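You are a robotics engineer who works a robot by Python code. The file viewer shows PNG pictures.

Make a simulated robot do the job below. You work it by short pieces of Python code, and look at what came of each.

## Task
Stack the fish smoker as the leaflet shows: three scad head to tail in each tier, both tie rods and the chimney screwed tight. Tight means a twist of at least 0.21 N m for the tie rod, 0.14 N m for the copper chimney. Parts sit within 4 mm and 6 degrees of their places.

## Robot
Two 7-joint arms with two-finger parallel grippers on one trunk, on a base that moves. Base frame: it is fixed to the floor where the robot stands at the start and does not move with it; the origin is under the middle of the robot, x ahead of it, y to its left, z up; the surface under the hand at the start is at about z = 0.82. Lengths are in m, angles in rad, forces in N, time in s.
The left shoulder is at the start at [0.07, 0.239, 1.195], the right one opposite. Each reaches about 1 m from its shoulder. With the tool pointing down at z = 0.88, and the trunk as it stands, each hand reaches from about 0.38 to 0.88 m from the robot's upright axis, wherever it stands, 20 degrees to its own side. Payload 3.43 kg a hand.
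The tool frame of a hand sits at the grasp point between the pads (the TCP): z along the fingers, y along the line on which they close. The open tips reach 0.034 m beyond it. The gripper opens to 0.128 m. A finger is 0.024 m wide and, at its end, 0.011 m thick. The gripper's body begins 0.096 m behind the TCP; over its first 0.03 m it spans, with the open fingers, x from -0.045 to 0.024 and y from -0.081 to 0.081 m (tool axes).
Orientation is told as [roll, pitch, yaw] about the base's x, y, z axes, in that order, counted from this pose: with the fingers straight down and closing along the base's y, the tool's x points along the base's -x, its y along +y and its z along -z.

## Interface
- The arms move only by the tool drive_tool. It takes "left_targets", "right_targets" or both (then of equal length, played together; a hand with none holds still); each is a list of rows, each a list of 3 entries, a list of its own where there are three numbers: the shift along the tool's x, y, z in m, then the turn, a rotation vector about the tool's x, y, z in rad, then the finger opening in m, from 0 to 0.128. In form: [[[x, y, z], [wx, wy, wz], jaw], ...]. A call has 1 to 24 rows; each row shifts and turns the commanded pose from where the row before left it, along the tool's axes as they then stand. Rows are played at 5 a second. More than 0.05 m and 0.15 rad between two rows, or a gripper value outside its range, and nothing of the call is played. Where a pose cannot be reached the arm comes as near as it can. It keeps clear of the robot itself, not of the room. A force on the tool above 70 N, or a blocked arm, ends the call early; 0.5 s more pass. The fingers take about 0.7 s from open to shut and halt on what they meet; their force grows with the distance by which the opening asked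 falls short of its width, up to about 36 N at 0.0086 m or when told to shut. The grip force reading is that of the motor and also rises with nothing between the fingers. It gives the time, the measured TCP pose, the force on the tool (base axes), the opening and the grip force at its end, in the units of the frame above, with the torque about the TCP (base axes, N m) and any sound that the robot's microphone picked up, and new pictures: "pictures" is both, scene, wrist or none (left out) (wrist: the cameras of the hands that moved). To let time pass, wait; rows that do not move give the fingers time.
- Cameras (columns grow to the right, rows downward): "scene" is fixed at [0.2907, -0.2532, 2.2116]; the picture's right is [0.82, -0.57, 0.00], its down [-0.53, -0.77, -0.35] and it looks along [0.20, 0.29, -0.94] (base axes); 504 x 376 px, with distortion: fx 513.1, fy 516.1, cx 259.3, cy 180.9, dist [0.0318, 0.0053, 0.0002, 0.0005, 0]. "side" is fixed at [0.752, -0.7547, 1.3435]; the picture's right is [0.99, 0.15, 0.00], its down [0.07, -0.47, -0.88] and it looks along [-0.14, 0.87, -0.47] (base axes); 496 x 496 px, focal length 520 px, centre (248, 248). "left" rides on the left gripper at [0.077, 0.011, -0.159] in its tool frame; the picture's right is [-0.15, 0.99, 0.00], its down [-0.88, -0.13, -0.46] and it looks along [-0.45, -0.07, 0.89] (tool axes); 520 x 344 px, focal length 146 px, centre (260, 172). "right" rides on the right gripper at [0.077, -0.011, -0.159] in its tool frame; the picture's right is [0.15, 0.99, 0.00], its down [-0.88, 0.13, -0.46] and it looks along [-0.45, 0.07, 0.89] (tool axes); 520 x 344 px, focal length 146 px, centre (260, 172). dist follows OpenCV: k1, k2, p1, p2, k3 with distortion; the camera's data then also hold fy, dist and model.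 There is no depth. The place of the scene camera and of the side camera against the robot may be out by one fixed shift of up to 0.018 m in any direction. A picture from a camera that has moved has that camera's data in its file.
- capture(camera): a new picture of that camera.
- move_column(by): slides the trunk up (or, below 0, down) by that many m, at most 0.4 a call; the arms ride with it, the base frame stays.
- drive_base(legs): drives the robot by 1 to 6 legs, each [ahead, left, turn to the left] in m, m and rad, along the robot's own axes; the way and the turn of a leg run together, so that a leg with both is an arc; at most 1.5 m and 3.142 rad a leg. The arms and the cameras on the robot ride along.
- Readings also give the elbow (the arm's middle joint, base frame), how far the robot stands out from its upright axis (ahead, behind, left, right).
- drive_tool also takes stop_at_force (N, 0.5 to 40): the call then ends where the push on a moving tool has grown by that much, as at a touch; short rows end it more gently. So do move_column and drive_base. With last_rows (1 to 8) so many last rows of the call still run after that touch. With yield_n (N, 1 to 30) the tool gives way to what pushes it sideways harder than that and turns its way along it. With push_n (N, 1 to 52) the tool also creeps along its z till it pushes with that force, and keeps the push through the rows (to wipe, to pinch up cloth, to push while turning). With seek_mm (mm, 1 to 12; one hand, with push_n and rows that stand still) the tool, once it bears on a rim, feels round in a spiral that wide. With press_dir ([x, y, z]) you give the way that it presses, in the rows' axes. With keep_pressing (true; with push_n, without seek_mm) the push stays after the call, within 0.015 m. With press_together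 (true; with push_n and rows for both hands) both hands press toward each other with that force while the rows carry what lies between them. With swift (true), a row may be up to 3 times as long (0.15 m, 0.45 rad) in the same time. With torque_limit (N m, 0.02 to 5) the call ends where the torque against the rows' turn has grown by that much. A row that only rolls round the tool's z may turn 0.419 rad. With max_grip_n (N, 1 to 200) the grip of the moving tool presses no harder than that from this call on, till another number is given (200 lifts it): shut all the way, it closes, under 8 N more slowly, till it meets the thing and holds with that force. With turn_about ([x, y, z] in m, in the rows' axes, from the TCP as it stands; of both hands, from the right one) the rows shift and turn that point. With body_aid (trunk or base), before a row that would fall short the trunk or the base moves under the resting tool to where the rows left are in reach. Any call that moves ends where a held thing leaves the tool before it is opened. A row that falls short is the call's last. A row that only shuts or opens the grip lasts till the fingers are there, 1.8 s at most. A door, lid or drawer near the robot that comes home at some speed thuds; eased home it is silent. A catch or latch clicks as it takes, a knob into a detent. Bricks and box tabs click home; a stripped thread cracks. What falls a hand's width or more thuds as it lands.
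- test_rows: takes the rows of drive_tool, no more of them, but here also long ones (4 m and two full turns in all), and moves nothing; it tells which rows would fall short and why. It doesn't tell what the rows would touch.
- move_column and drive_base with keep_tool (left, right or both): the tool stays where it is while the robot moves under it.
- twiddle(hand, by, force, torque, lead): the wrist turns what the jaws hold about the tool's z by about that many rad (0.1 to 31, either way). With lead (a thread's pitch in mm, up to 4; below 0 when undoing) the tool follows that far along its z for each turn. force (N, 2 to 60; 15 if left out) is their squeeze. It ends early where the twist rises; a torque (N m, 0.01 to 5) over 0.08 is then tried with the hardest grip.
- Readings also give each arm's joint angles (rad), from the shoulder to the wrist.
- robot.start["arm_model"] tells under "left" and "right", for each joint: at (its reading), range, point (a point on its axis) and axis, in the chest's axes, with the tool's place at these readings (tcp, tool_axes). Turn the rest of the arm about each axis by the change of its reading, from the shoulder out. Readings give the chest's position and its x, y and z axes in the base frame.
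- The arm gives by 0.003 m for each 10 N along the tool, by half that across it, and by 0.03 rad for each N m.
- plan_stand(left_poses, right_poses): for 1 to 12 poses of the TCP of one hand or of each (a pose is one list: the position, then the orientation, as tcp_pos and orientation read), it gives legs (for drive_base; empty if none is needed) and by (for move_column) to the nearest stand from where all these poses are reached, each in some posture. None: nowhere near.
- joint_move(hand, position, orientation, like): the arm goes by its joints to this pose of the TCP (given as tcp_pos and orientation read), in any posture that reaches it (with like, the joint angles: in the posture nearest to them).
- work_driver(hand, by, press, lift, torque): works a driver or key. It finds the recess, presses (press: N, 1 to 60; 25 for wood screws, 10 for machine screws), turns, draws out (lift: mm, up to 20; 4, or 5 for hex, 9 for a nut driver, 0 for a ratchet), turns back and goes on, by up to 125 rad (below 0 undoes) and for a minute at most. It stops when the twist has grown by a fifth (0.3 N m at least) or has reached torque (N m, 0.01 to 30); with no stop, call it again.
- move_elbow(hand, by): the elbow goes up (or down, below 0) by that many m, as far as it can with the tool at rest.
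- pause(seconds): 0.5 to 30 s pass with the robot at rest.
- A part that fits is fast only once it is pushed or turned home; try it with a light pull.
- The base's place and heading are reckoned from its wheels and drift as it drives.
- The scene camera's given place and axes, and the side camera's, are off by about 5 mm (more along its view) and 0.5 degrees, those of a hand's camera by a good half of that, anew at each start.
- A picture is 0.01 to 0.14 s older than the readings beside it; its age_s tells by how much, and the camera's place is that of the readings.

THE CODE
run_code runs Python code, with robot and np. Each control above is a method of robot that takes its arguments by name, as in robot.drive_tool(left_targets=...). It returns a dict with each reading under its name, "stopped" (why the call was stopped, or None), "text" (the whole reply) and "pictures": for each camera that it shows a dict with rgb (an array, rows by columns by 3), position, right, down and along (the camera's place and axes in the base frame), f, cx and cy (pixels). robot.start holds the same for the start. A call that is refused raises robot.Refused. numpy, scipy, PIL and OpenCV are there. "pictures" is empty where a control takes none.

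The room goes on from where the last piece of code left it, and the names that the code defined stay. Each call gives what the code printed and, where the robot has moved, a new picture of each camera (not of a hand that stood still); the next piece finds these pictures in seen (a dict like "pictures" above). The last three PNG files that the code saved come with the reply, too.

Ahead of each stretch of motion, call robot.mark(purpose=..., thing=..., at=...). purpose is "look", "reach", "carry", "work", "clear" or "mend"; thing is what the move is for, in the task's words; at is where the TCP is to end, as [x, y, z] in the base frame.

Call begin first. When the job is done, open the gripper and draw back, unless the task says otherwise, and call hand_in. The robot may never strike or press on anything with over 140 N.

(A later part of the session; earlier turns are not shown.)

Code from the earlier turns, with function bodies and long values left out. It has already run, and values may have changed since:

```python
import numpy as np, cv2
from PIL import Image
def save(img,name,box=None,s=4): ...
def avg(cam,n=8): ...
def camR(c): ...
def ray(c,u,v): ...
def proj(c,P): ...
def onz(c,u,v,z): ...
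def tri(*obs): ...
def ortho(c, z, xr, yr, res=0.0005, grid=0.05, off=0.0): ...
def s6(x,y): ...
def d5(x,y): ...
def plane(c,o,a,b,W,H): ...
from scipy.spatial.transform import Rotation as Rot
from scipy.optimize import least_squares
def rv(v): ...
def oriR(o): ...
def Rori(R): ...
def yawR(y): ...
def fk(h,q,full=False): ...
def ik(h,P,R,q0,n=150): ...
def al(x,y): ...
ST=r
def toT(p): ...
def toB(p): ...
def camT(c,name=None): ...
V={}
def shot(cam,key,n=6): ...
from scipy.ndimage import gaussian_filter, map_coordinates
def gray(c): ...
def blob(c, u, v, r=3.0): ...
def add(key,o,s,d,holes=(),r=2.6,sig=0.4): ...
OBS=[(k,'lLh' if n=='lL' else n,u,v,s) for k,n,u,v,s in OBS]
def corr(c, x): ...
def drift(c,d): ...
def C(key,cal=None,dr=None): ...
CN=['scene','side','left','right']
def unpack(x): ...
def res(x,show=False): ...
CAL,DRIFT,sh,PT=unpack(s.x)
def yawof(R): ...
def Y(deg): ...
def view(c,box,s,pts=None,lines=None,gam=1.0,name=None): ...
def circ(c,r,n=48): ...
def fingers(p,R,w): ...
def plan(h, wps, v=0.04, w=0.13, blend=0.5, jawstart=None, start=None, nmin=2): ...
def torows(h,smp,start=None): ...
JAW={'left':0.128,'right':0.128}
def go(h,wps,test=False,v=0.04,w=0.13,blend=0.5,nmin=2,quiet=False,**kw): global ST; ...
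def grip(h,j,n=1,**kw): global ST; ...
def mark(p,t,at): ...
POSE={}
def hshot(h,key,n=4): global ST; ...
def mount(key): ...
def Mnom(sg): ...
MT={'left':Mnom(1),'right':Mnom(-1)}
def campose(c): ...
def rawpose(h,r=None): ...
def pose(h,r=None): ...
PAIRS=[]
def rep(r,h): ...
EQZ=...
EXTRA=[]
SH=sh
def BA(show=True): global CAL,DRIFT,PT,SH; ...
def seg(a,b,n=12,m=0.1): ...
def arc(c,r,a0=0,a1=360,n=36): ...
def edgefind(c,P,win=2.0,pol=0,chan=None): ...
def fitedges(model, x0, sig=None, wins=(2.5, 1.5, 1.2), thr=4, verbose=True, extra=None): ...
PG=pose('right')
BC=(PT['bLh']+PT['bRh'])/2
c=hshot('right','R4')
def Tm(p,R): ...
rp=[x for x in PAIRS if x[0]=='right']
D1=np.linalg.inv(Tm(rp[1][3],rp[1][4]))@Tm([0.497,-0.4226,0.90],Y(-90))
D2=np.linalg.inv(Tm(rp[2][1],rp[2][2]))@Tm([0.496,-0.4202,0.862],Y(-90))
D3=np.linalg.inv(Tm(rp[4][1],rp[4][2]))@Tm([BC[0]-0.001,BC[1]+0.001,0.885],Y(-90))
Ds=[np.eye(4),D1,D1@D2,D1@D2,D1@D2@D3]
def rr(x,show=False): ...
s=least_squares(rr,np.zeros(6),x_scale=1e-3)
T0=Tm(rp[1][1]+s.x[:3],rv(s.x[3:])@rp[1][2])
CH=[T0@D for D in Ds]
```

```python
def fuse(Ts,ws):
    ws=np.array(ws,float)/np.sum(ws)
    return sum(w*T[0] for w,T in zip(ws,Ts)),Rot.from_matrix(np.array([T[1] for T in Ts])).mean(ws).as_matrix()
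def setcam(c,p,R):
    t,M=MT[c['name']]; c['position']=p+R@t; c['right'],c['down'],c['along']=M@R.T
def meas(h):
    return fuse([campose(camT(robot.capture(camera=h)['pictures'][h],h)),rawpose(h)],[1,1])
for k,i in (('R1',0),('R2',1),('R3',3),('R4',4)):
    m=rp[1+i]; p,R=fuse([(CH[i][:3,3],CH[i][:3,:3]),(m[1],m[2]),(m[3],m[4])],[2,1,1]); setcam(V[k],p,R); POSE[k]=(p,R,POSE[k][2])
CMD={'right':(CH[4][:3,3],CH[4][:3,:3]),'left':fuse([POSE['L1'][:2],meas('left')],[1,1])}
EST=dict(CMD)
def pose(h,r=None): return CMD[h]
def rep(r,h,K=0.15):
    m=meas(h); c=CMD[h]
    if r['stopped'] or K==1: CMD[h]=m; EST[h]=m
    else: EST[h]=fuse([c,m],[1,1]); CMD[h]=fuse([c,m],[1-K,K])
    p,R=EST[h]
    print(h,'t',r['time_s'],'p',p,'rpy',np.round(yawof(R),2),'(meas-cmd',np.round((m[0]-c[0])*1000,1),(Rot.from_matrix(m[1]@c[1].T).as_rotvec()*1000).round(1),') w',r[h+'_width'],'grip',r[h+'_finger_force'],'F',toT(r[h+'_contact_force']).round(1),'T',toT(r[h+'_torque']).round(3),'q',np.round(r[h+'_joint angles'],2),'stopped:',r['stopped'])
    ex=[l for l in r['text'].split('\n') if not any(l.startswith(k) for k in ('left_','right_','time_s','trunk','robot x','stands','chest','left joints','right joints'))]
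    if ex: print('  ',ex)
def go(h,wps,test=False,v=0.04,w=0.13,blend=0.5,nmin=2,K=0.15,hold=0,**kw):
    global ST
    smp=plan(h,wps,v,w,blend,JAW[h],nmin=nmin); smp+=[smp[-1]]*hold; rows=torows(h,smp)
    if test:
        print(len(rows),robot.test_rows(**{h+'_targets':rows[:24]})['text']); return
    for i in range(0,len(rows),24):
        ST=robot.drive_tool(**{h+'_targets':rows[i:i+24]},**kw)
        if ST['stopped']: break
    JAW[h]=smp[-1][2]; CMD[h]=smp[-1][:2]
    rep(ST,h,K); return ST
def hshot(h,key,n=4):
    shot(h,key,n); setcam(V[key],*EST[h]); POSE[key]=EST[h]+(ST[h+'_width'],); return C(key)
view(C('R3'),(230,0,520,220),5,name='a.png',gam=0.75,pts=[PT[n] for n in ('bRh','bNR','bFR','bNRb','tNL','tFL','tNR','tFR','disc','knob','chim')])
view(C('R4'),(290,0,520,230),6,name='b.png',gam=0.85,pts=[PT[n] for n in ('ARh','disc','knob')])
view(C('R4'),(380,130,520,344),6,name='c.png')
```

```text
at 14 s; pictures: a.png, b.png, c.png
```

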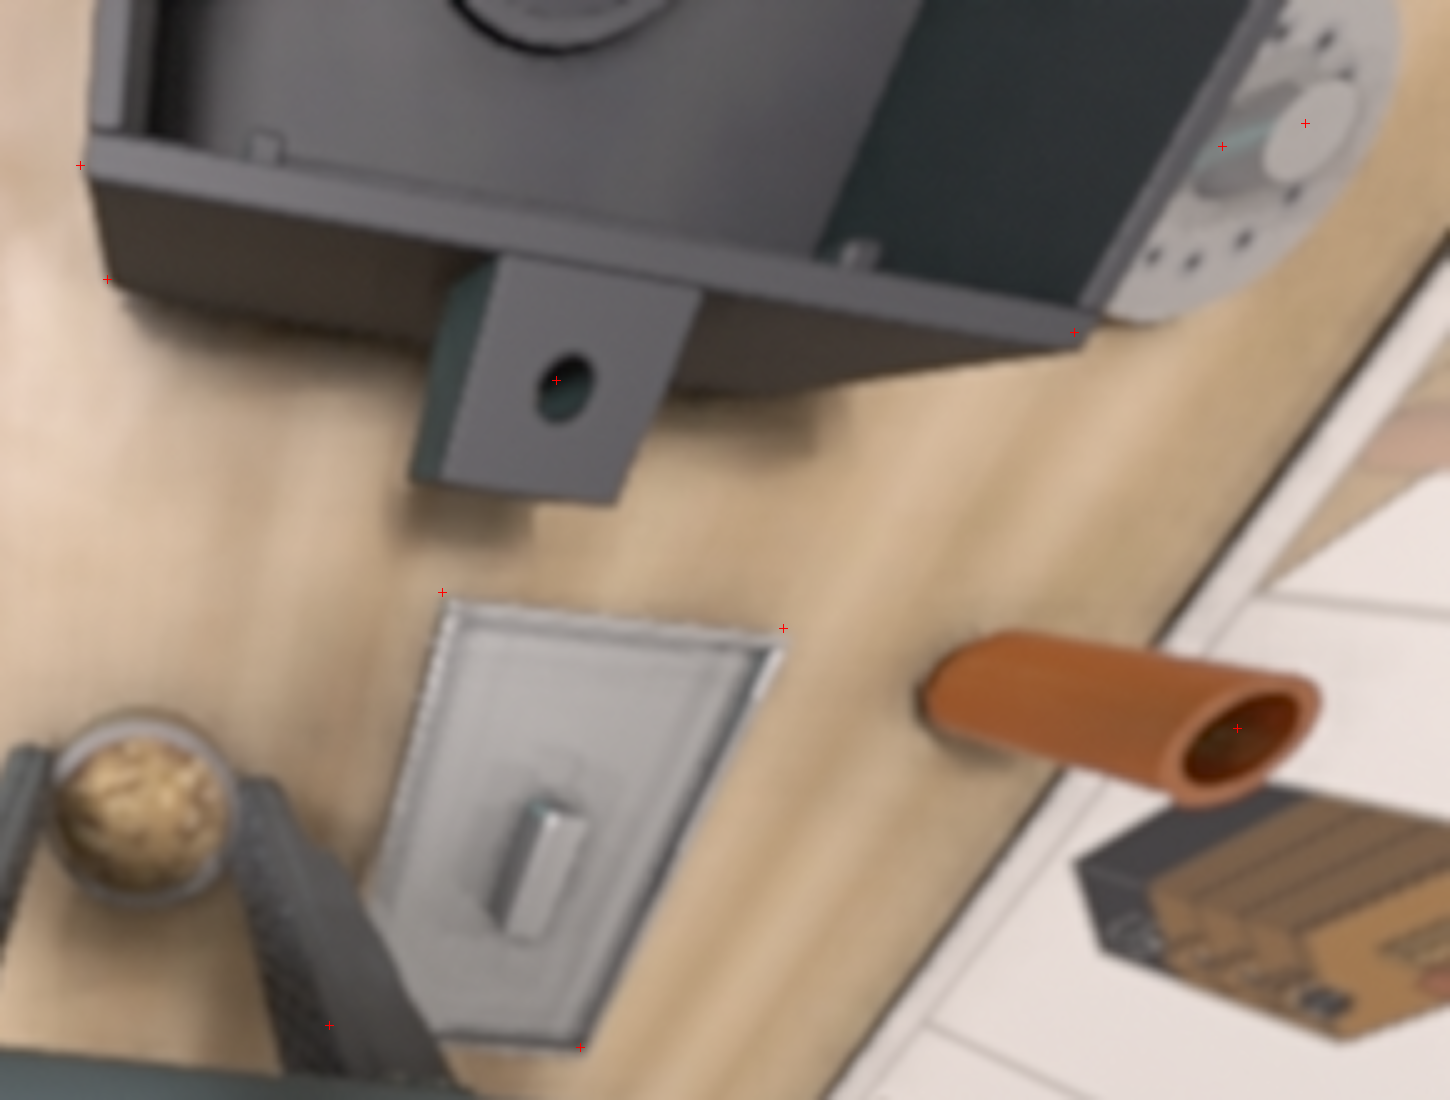

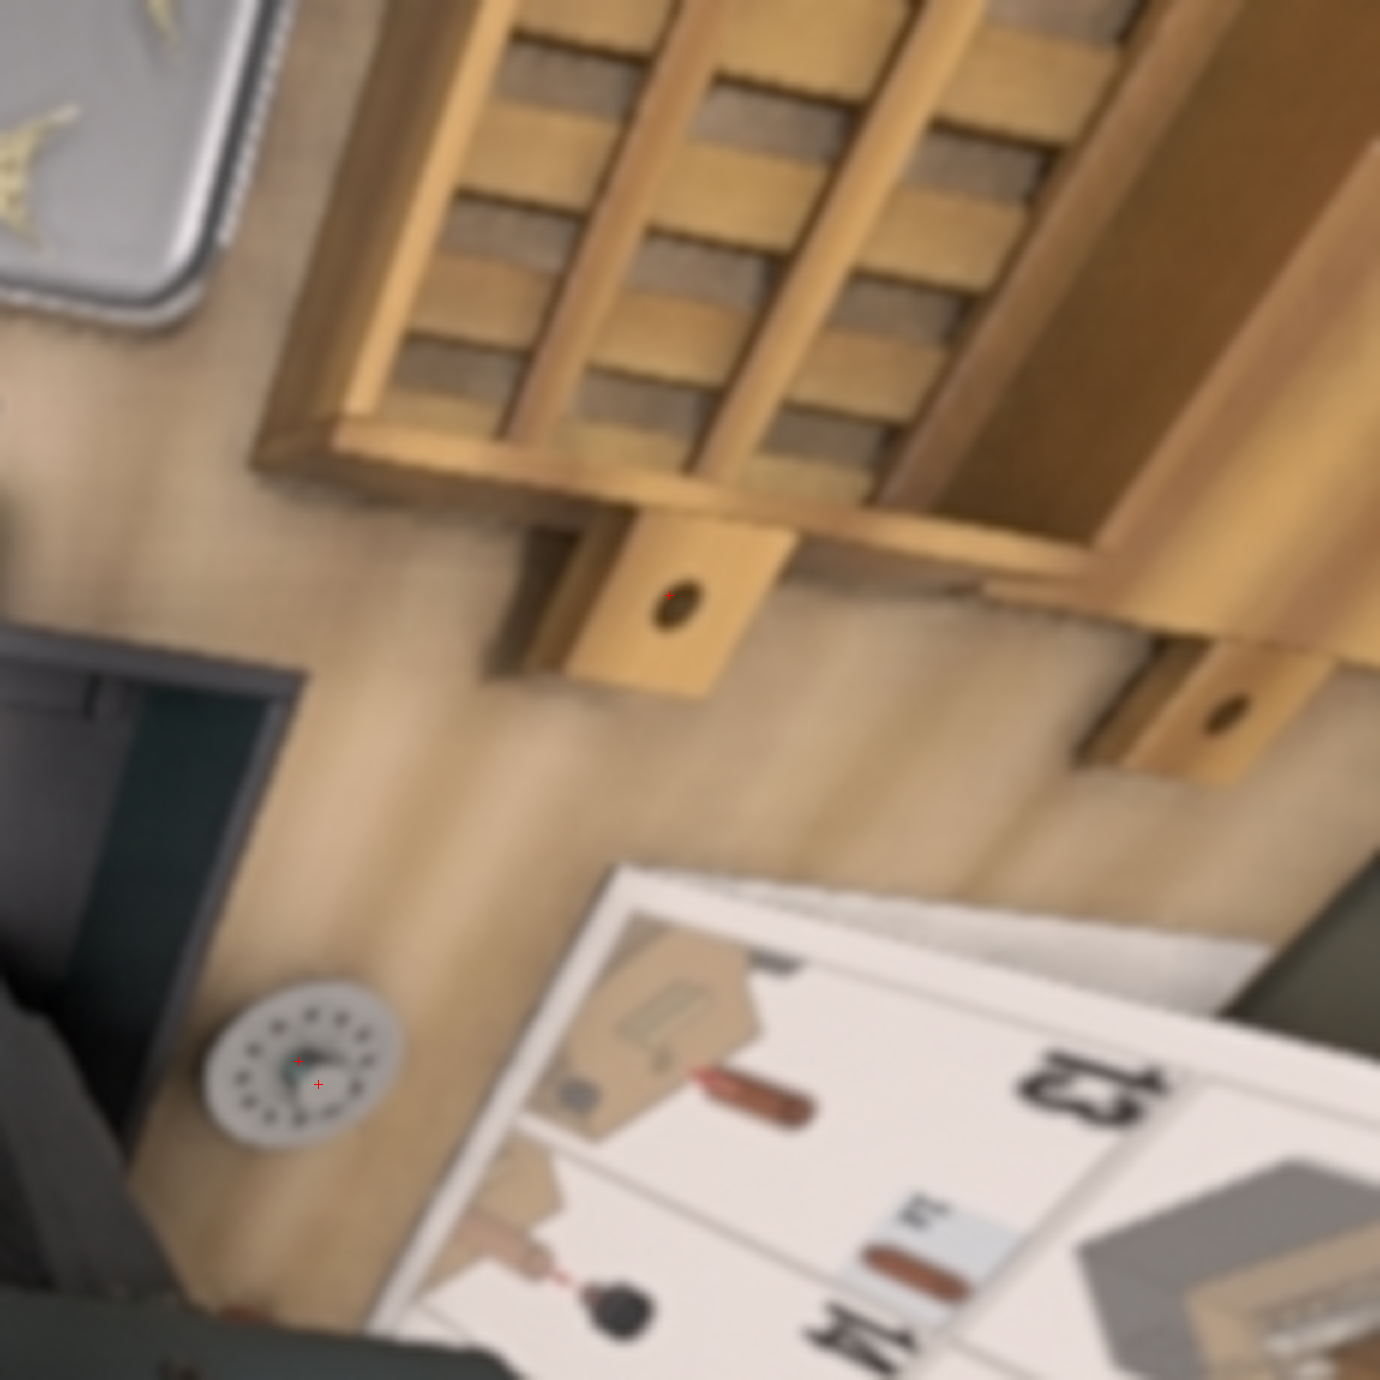

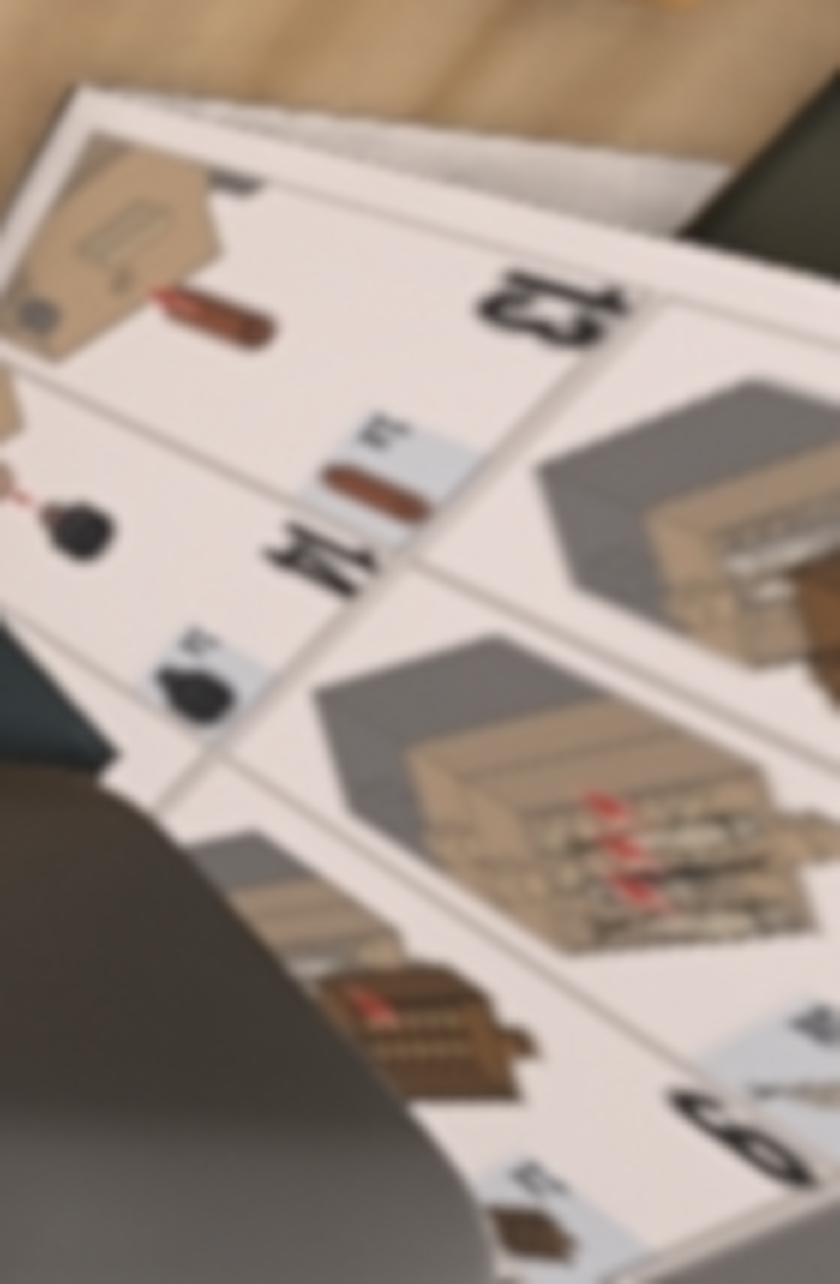

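```python
add('R3',(230,0),5,dict(bNR=(87,176),bFR=(1082,348),bNRb=(110,284),knob=(1311,131),chim=(1243,738),tNL=(445,596),tFL=(787,637),tFR=(582,1053),eRN=(441,483),eRF=(615,505)))
OBS.append(('R3','bRh',230+566/5,388/5,0.25))
add('R2',(230,0),5,dict(eRN=(380,460),eRF=(521,476)))
add('R4',(150,0),6,dict(bNL=(232,535),bFL=(1146,675),knob=(1164,1089),disc=(1143,1067)))
OBS.append(('R4','bLh',150+719/6,496/6,0.25))
add('R4',(290,0),6,dict(ARh=(678,605),lRh=(1229,715)),r=5)
add('D0',(200,270),10,dict(eRN=(364,388),eRF=(546,358)))
VC={}
def C(key,cal=None,dr=None,vc=None):
    c=V[key] if isinstance(key,str) else key
    cal=cal or CAL; c=corr(c,cal[c['name']])
    if isinstance(key,str):
        if key in('L0','R0'): c=drift(c,DRIFT if dr is None else dr)
        vc=VC if vc is None else vc
        if key in vc: c=corr(c,vc[key])
    return c
def BA(show=True,pts=True):
    global CAL,DRIFT,SH,PT
    names=sorted({o[1] for o in OBS}); names=[n for n in names if sum(o[1]==n for o in OBS)>1]
    for n in names:
        if n not in PT: PT[n]=tri(*[(C(k),u,v) for k,m,u,v,s in OBS if m==n])[0]
    ix={n:i for i,n in enumerate(names)}
    keys=sorted({o[0] for o in OBS}); G={}
    for k in keys:
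        oo=[o for o in OBS if o[0]==k and o[1] in ix]
        if oo: G[k]=(np.array([ix[o[1]] for o in oo]),np.array([o[2:4] for o in oo]),np.array([o[4] for o in oo]),[o[1] for o in oo])
    hk=[k for k in G if k[0] in 'LR']; n0=30+6*len(hk)
    def res(x,show=False):
        cal={n:x[6*i:6*i+6] for i,n in enumerate(CN)}; dr=x[24:27]; sh=x[27:30]; P=x[n0:].reshape(-1,3); r=[]
        vc={k:x[30+6*i:36+6*i] for i,k in enumerate(hk)}
        for k,(ii,uv,sg,nn) in G.items():
            e=proj(C(k,cal,dr,vc),P[ii])-uv; r+=list((e/sg[:,None]).ravel())
            if show:
                print(k,'rms',e.std(0).round(2),(vc[k]*1000).round(1) if k in vc else '',[(n,ee.round(1).tolist()) for n,ee,s_ in zip(nn,e,sg) if np.abs(ee).max()>2.2*s_])
        for n in CN:
            if n in('scene','side'):
                r+=list((cal[n][:3]-camR(V['S0' if n=='scene' else 'D0'])@sh)/[0.005,0.005,0.008])+list(cal[n][3:]/0.009)
            else: r+=list(cal[n][:3]/0.0025)+list(cal[n][3:]/0.006)
        r+=list(dr/[0.003,0.003,0.005])+list(sh/0.012)
        for k in hk: r+=list(vc[k]/([0.0007]*3+[0.0015]*3))
        for a_,b_ in EQZ: r.append((P[ix[a_],2]-P[ix[b_],2])/0.0004)
        pt={n:P[i] for n,i in ix.items()}
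        for f in EXTRA: r+=list(np.atleast_1d(f(pt,cal)))
        return np.array(r)
    x0=np.r_[np.concatenate([CAL[n] for n in CN]),DRIFT,SH,np.concatenate([VC.get(k,np.zeros(6)) for k in hk]),np.concatenate([PT[n] for n in names])]
    s=least_squares(res,x0,loss='soft_l1',x_scale=0.005,f_scale=1.5); x=s.x
    CAL={n:x[6*i:6*i+6] for i,n in enumerate(CN)}; DRIFT=x[24:27]; SH=x[27:30]
    for i,k in enumerate(hk): VC[k]=x[30+6*i:36+6*i]
    for n in names: PT[n]=x[n0+3*ix[n]:n0+3+3*ix[n]]
    if show:
        res(x,True); sd=np.sqrt(np.diag(np.linalg.inv(s.jac.T@s.jac)))
        for i,n in enumerate(CN): print(n,CAL[n],sd[6*i:6*i+6])
        if pts: print({n:PT[n].round(4).tolist() for n in names})
EQZ+=[('eRN','bRh'),('eRF','bRh')]
BA()
BC=(PT['bLh']+PT['bRh'])/2; print('BC',BC,(PT['bNL']+PT['bFR']+PT['bNR']+PT['bFL'])/4)
c=C('R4'); zp=0.840+(POSE['R4'][0][2]-POSE['R3'][0][2])
x=fitedges(lambda x:[(c,arc([x[0],x[1],zp],x[2],40,140),),(c,arc([x[0],x[1],zp],x[2],235,305),)],[0.5445,-0.227,0.027],sig=[0.003,0.003,0.0005],verbose=2)
print(POSE['R4'][0],zp)
view(c,(220,120,300,200),12,name='a.png',gam=0.6,lines=[circ([x[0],x[1],zp],x[2]),arc([BC[0],BC[1],0.829],0.028,20,160),arc([BC[0],BC[1],0.829],0.032,20,160)])
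```

```text
D0 rms [0.29 0.16]  []
L0 rms [0.18 0.22] [-0.  -0.6  0.5  0.7  0.8  0.4] [('lLh', [0.4, 0.6])]
L1 rms [0.32 0.36] [-0.   0.7 -0.4 -0.7 -0.4 -0.8] [('CLh', [0.1, 0.5]), ('lLh', [-0.2, -0.9])]
R0 rms [0.18 0.34] [-0.1  0.3  0.1 -0.8 -0.6  1. ] [('CRh', [-0.1, 1.0])]
R1 rms [0.3  0.34] [ 0.1 -0.4 -0.1  0.3 -0.1  0.7] []
R2 rms [0.17 0.25] [ 0.4  0.5 -0.2 -0.3  0.4 -0.3] []
R3 rms [0.11 0.24] [-0.3 -0.3 -0.1  0.2  0.7 -0.8] []
R4 rms [0.12 0.06] [ 0.  -0.1  0.2  0.3 -0.1 -0.7] []
S0 rms [0. 0.]  []
S1 rms [0.21 0.16]  []
scene [-0.0039 -0.001  -0.0171 -0.0064  0.0035  0.0019] [0.0051 0.0051 0.0034 0.0034 0.0036 0.0029]
side [-0.0146 -0.0056  0.0004  0.0099  0.0068  0.0137] [0.0027 0.0024 0.0028 0.0015 0.0029 0.0024]
left [-0.0004  0.0007  0.0016 -0.0002  0.0076 -0.0077] [0.0015 0.0018 0.0021 0.0031 0.0025 0.003 ]
right [ 0.0012 -0.0009 -0.0014 -0.0041  0.0067 -0.002 ] [0.001  0.0012 0.0019 0.0022 0.0022 0.0029]
{'ALh': [0.6941, 0.0561, 0.8635], 'ARh': [0.6953, -0.1276, 0.8635], 'BLh': [0.6928, 0.2914, 0.8634], 'BRh': [0.6936, 0.1072, 0.8634], 'CLh': [0.8554, 0.2923, 0.8635], 'CRh': [0.8567, 0.1089, 0.8633], 'bFL': [0.6166, -0.1494, 0.8913], 'bFR': [0.619, -0.302, 0.8918], 'bLh': [0.5427, -0.1353, 0.8918], 'bNL': [0.4696, -0.1517, 0.8916], 'bNR': [0.4718, -0.3052, 0.8912], 'bNRb': [0.4721, -0.3046, 0.8267], 'bRh': [0.5456, -0.3187, 0.8918], 'blkF': [0.6451, -0.5644, 0.8739], 'blkN': [0.5855, -0.5613, 0.8733], 'cap': [0.5019, -0.5322, 0.8441], 'chim': [0.711, -0.3525, 0.8803], 'disc': [0.6915, -0.2501, 0.8274], 'eRF': [0.5603, -0.3326, 0.8915], 'eRN': [0.5312, -0.3339, 0.8918], 'knob': [0.6915, -0.2502, 0.8391], 'lLh': [0.8598, 0.0588, 0.8338], 'lRh': [0.8596, -0.1258, 0.8342], 'pan': [0.4962, -0.4208, 0.8403], 'ring': [0.5436, -0.2271, 0.8274], 'rodF': [0.6431,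 -0.5603, 0.98], 'rodN': [0.5841, -0.5569, 0.98], 'tFL': [0.6533, -0.3505, 0.8291], 'tFR': [0.6591, -0.4903, 0.8297], 'tNL': [0.5629, -0.3546, 0.8298], 'tNR': [0.5713, -0.4941, 0.829]}
BC [ 0.5442 -0.227   0.8918] [ 0.5442 -0.2271  0.8915]
fit [ 0.5456 -0.2263  0.0255] sd [0.0002 0.0001 0.0001]
[(36, -0.04, 0.24), (36, 0.04, 0.12)]
[ 0.5451 -0.2262  0.8868] 0.864480718111019
at 14 s; pictures: a.png
```

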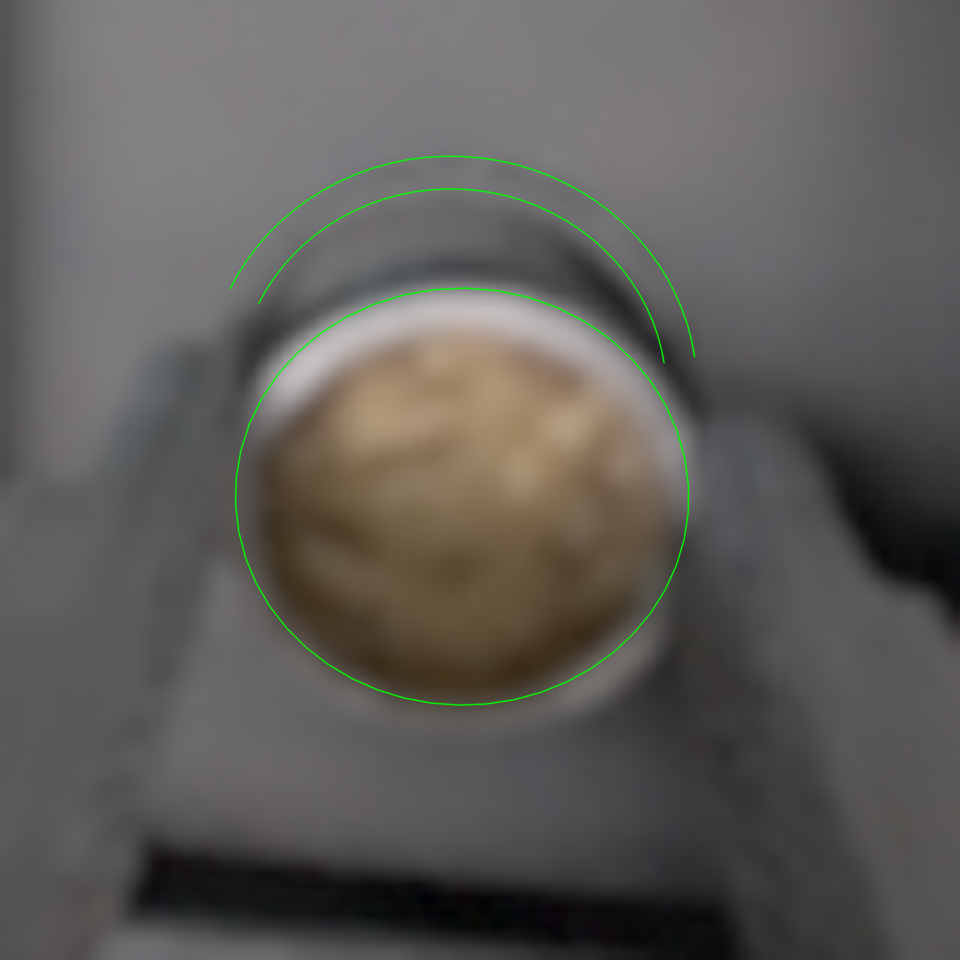

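```python
EST['right']=POSE['R4'][:2]
mark('carry','chip pan',(0.5435,-0.2257,0.867))
go('right',[((0.5435,-0.2257,0.877),Y(-90),None),((0.5435,-0.2257,0.862),Y(-90),None)],v=0.005,stop_at_force=3)
c=hshot('right','R5')
view(c,(200,100,320,220),8,name='a.png',gam=0.6,lines=[arc([BC[0],BC[1],0.830],0.032,20,160)])
```

```text
right t 15.4 p [ 0.5455 -0.2253  0.8695] rpy [ -0.05  -0.01 -90.06] (meas-cmd [2.  0.4 7.5] [-0.2  0.9 -1. ] ) w 0.0523 grip 13.7 F [ 0.2  0.7 -0.7] T [-0.028  0.012 -0.05 ] q [ 1.49  0.41 -1.74  2.16 -1.75  1.44  0.2 ] stopped: stopped in row 7 (right hand): the force on the tool changed by as much as was asked; the commanded pose now lies on the row's line, as far along as the tool got
   ["stopped in row 7 (right hand): the force on the tool changed by as much as was asked; the commanded pose now lies on the row's line, as far along as the tool got"]
at 15 s; pictures: scene, right, side, a.png
```

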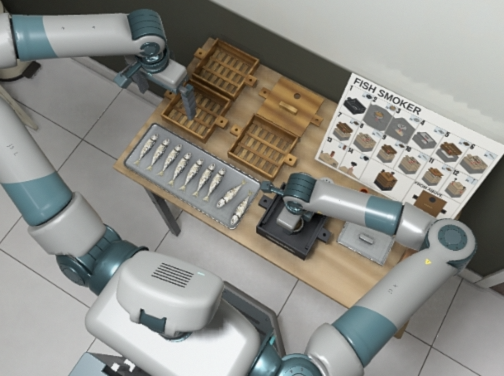

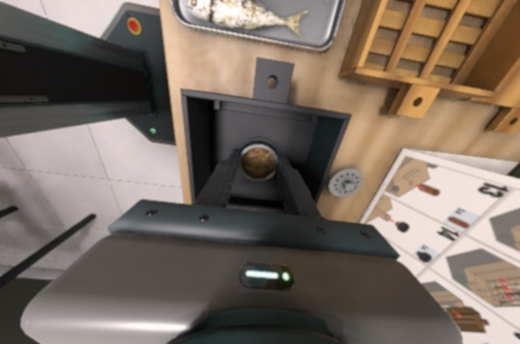

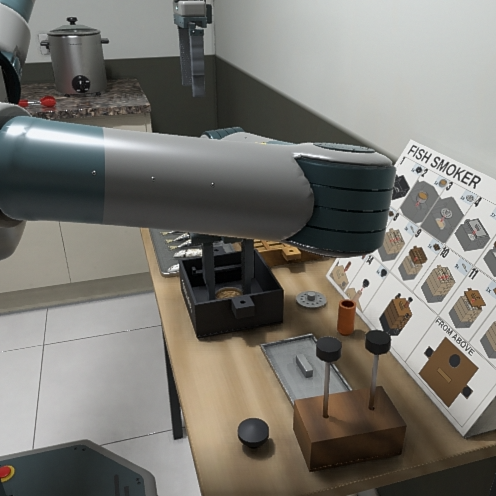

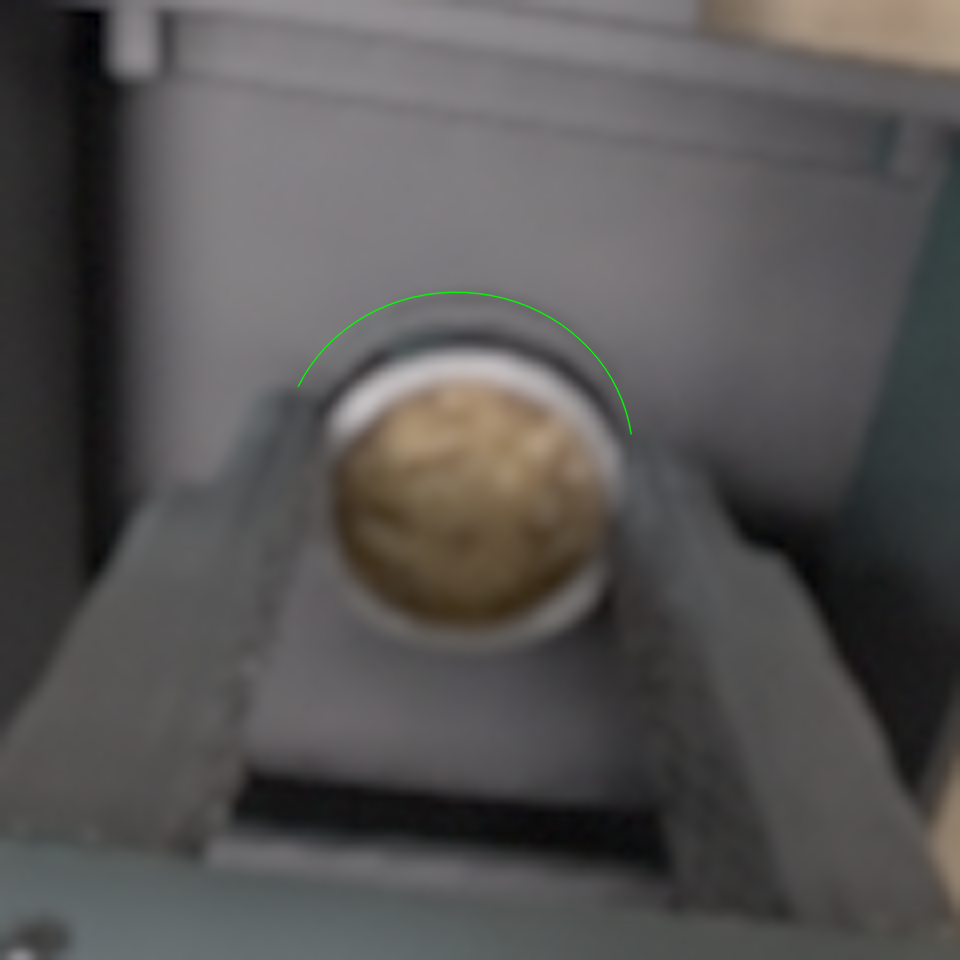

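```python
def frame(cx,cy,yaw):
    c_,s_=np.cos(yaw),np.sin(yaw)
    def f(P):
        P=np.asarray(P,float); return np.stack([cx+c_*P[...,0]-s_*P[...,1],cy+s_*P[...,0]+c_*P[...,1],P[...,2]],-1)
    return f
d=PT['bLh']-PT['bRh']; BYAW=np.arctan2(-d[0],d[1]); print(np.degrees(BYAW))
fb=frame(BC[0],BC[1],BYAW); HA,HL,ZT=0.0735,0.0765,0.8917
def rect(f,ha,hl,z): return f([[ha,hl,z],[-ha,hl,z],[-ha,-hl,z],[ha,-hl,z],[ha,hl,z]])
def boxlines(f,zf=0.826,t=0.005):
    return [rect(f,HA,HL,ZT),rect(f,HA-t,HL-t,ZT),rect(f,HA-t,HL-t,zf),rect(f,HA,HL,0.8215)]
a=view(C('D0'),(170,240,300,345),10,gam=0.45); b=view(C('D0'),(170,240,300,345),10,gam=0.45,lines=boxlines(fb)+[circ([BC[0],BC[1],0.826],0.028)])
Image.fromarray(b).save('a.png')
view(C('R3'),(240,0,490,100),6,gam=0.55,lines=boxlines(fb)+[circ([BC[0],BC[1],0.826],0.032)],name='b.png')
view(C('R5'),(170,40,360,220),7,gam=0.55,lines=boxlines(fb),name='c.png')
```

```text
0.9227896243881255
at 15 s; pictures: a.png, b.png, c.png
```

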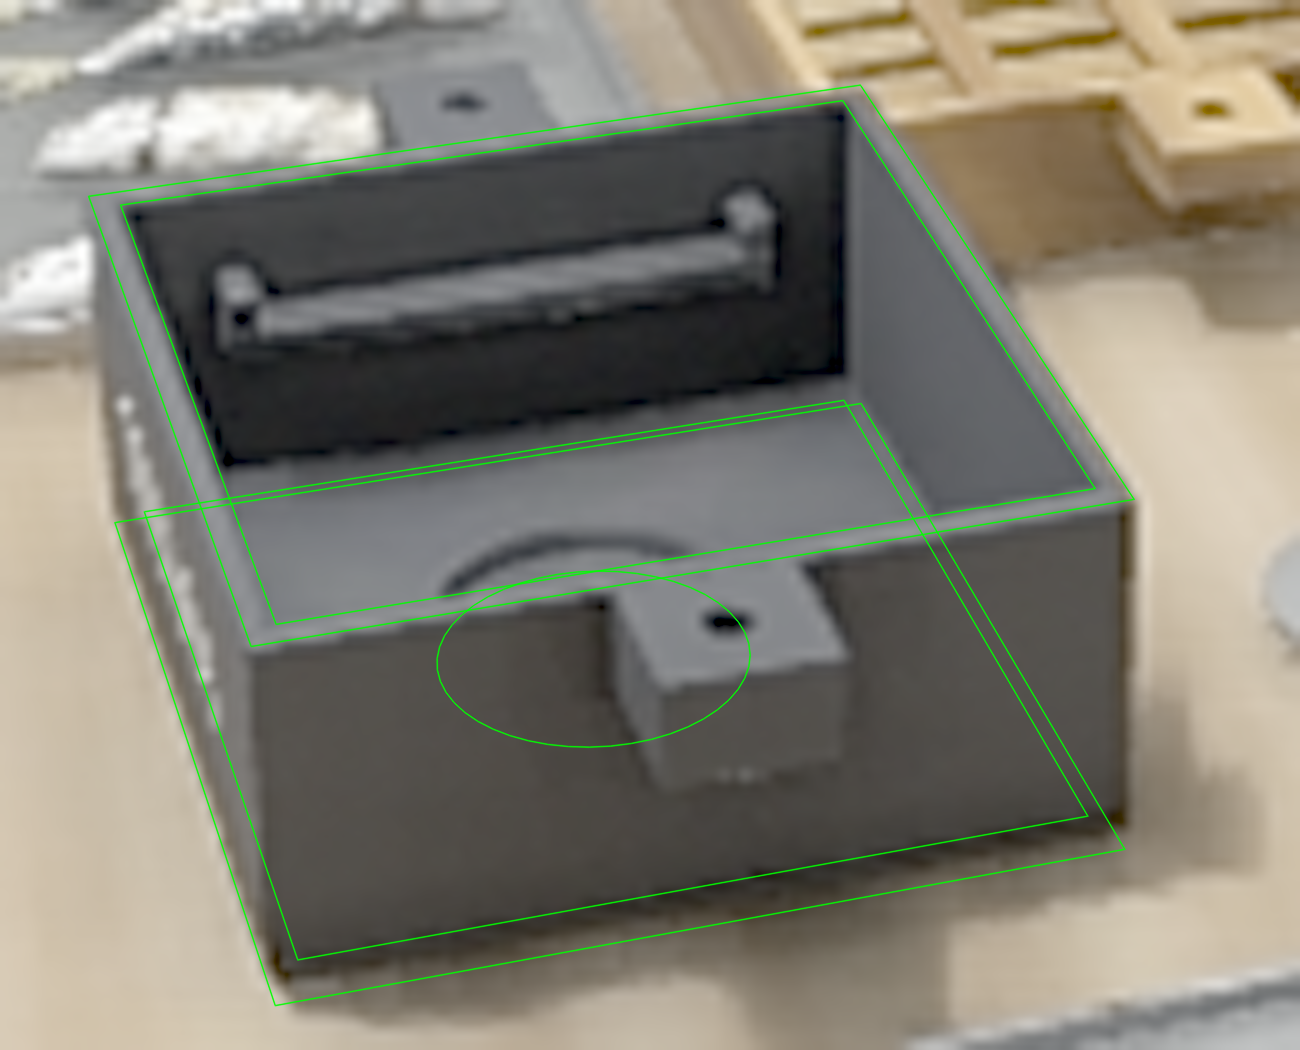

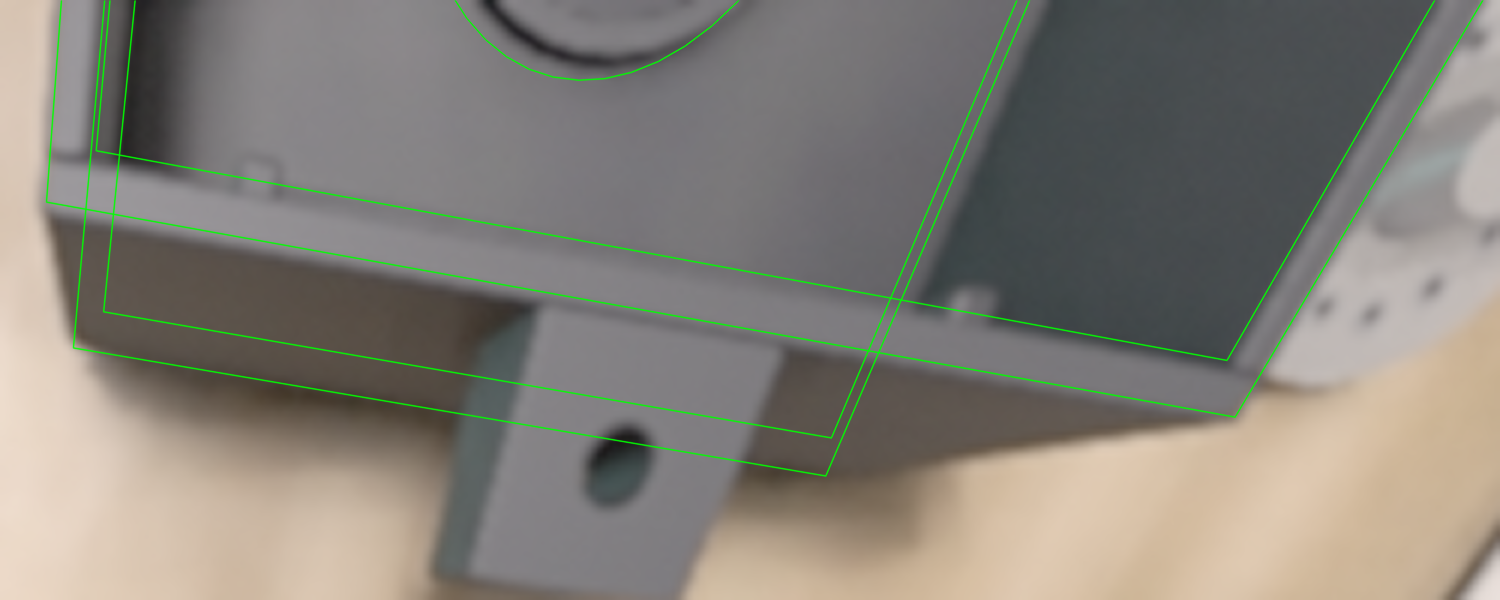

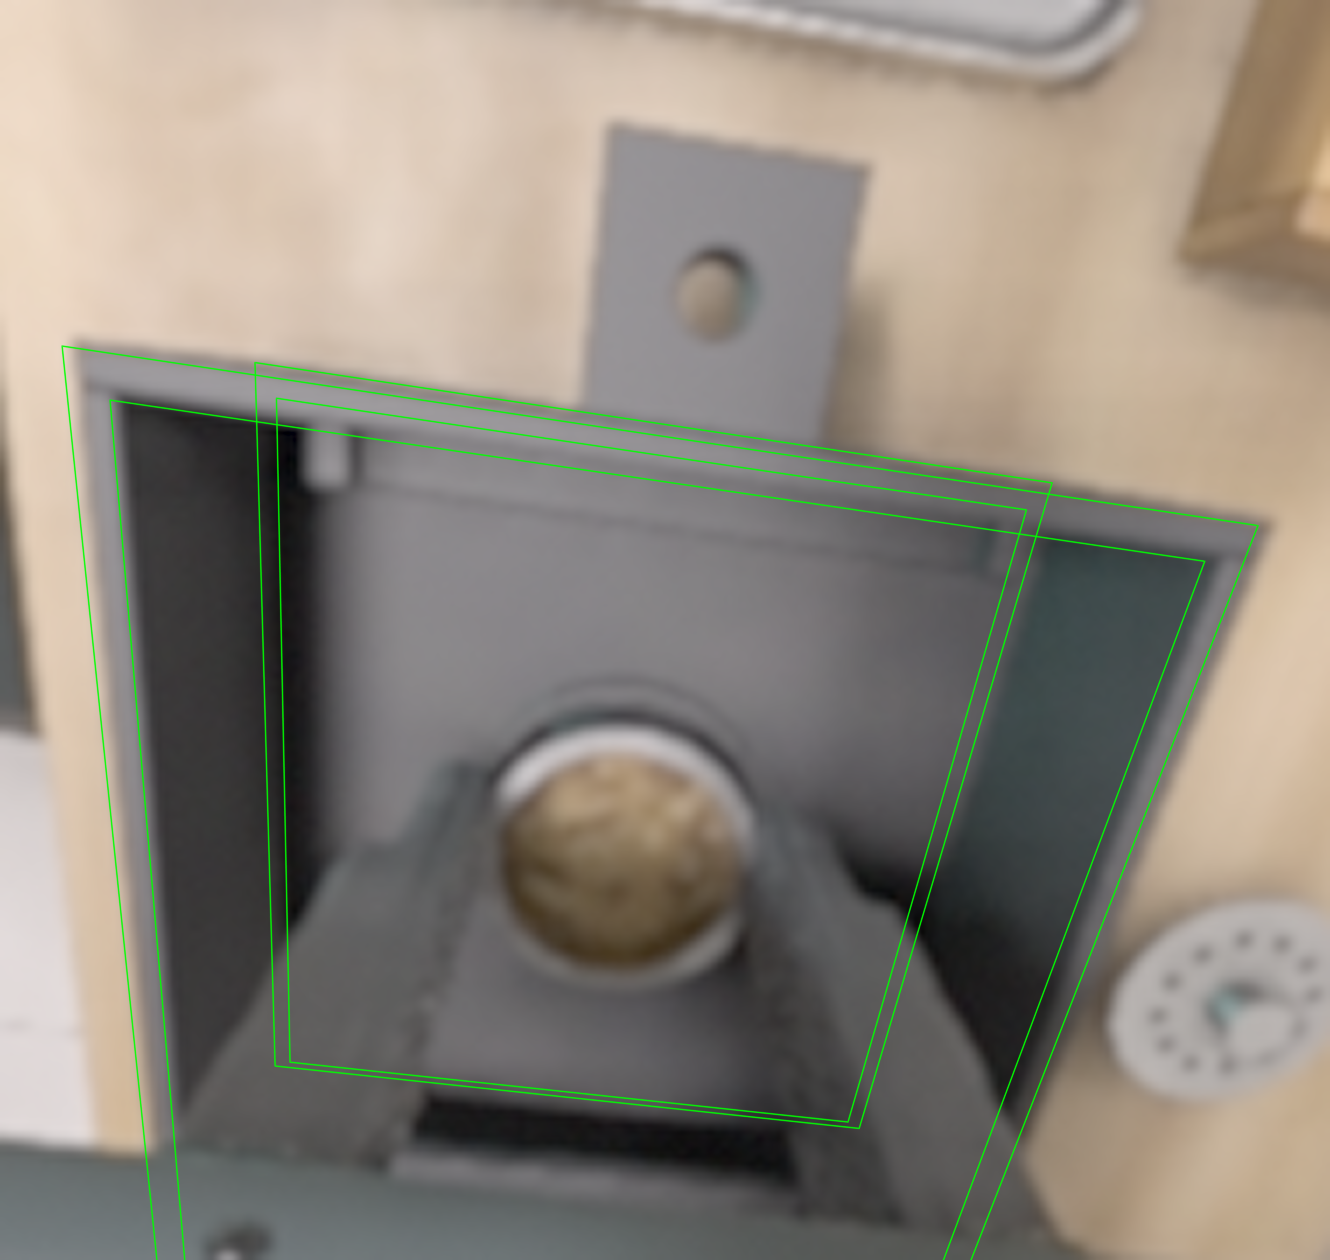

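```python
hshot('right','R5',16)
TL=tri((C('S0'),305+285/6,60+77/6),(C('D0'),316+473/5,130+46/5))[0]
BL=tri((C('S0'),305+58/6,60+593/6),(C('D0'),316+48/5,130+735/5),(C('R4'),290+620/6,865/6))[0]
BR=tri((C('S0'),305+853/6,60+1007/6),(C('D0'),316+735/5,130+1530/5))[0]
print(TL,BL,BR)
LA=BR-BL; LB=BL-TL
def leaf(c,u0,u1,v0,v1,W=900,sharp=0):
    H=int(W*(v1-v0)*np.linalg.norm(LB)/((u1-u0)*np.linalg.norm(LA)))
    U,V_=np.meshgrid(np.linspace(u0,u1,W),np.linspace(v0,v1,H))
    uv=(proj(c,TL+U[...,None]*LA+V_[...,None]*LB)-0.5).astype(np.float32)
    img=c['flt'].astype(np.float32)
    if sharp:
        est=img.copy()+1
        for i in range(sharp):
            est*=gaussian_filter((img+1)/gaussian_filter(est,(0.8,0.8,0)),(0.8,0.8,0))
        img=est
    return cv2.remap(img,uv[...,0],uv[...,1],cv2.INTER_LANCZOS4).clip(0,255).astype(np.uint8)
Image.fromarray(np.vstack([leaf(C(k),0.02,0.36,0.40,0.62,1400,sharp=s_) for k,s_ in (('R4',15),('R5',25),('D0',0))])).save('a.png')
```

```text
[ 0.898  -0.1773  1.0862] [ 0.7494 -0.1812  0.8258] [ 0.7605 -0.5994  0.8285]
at 15 s; pictures: a.png
```

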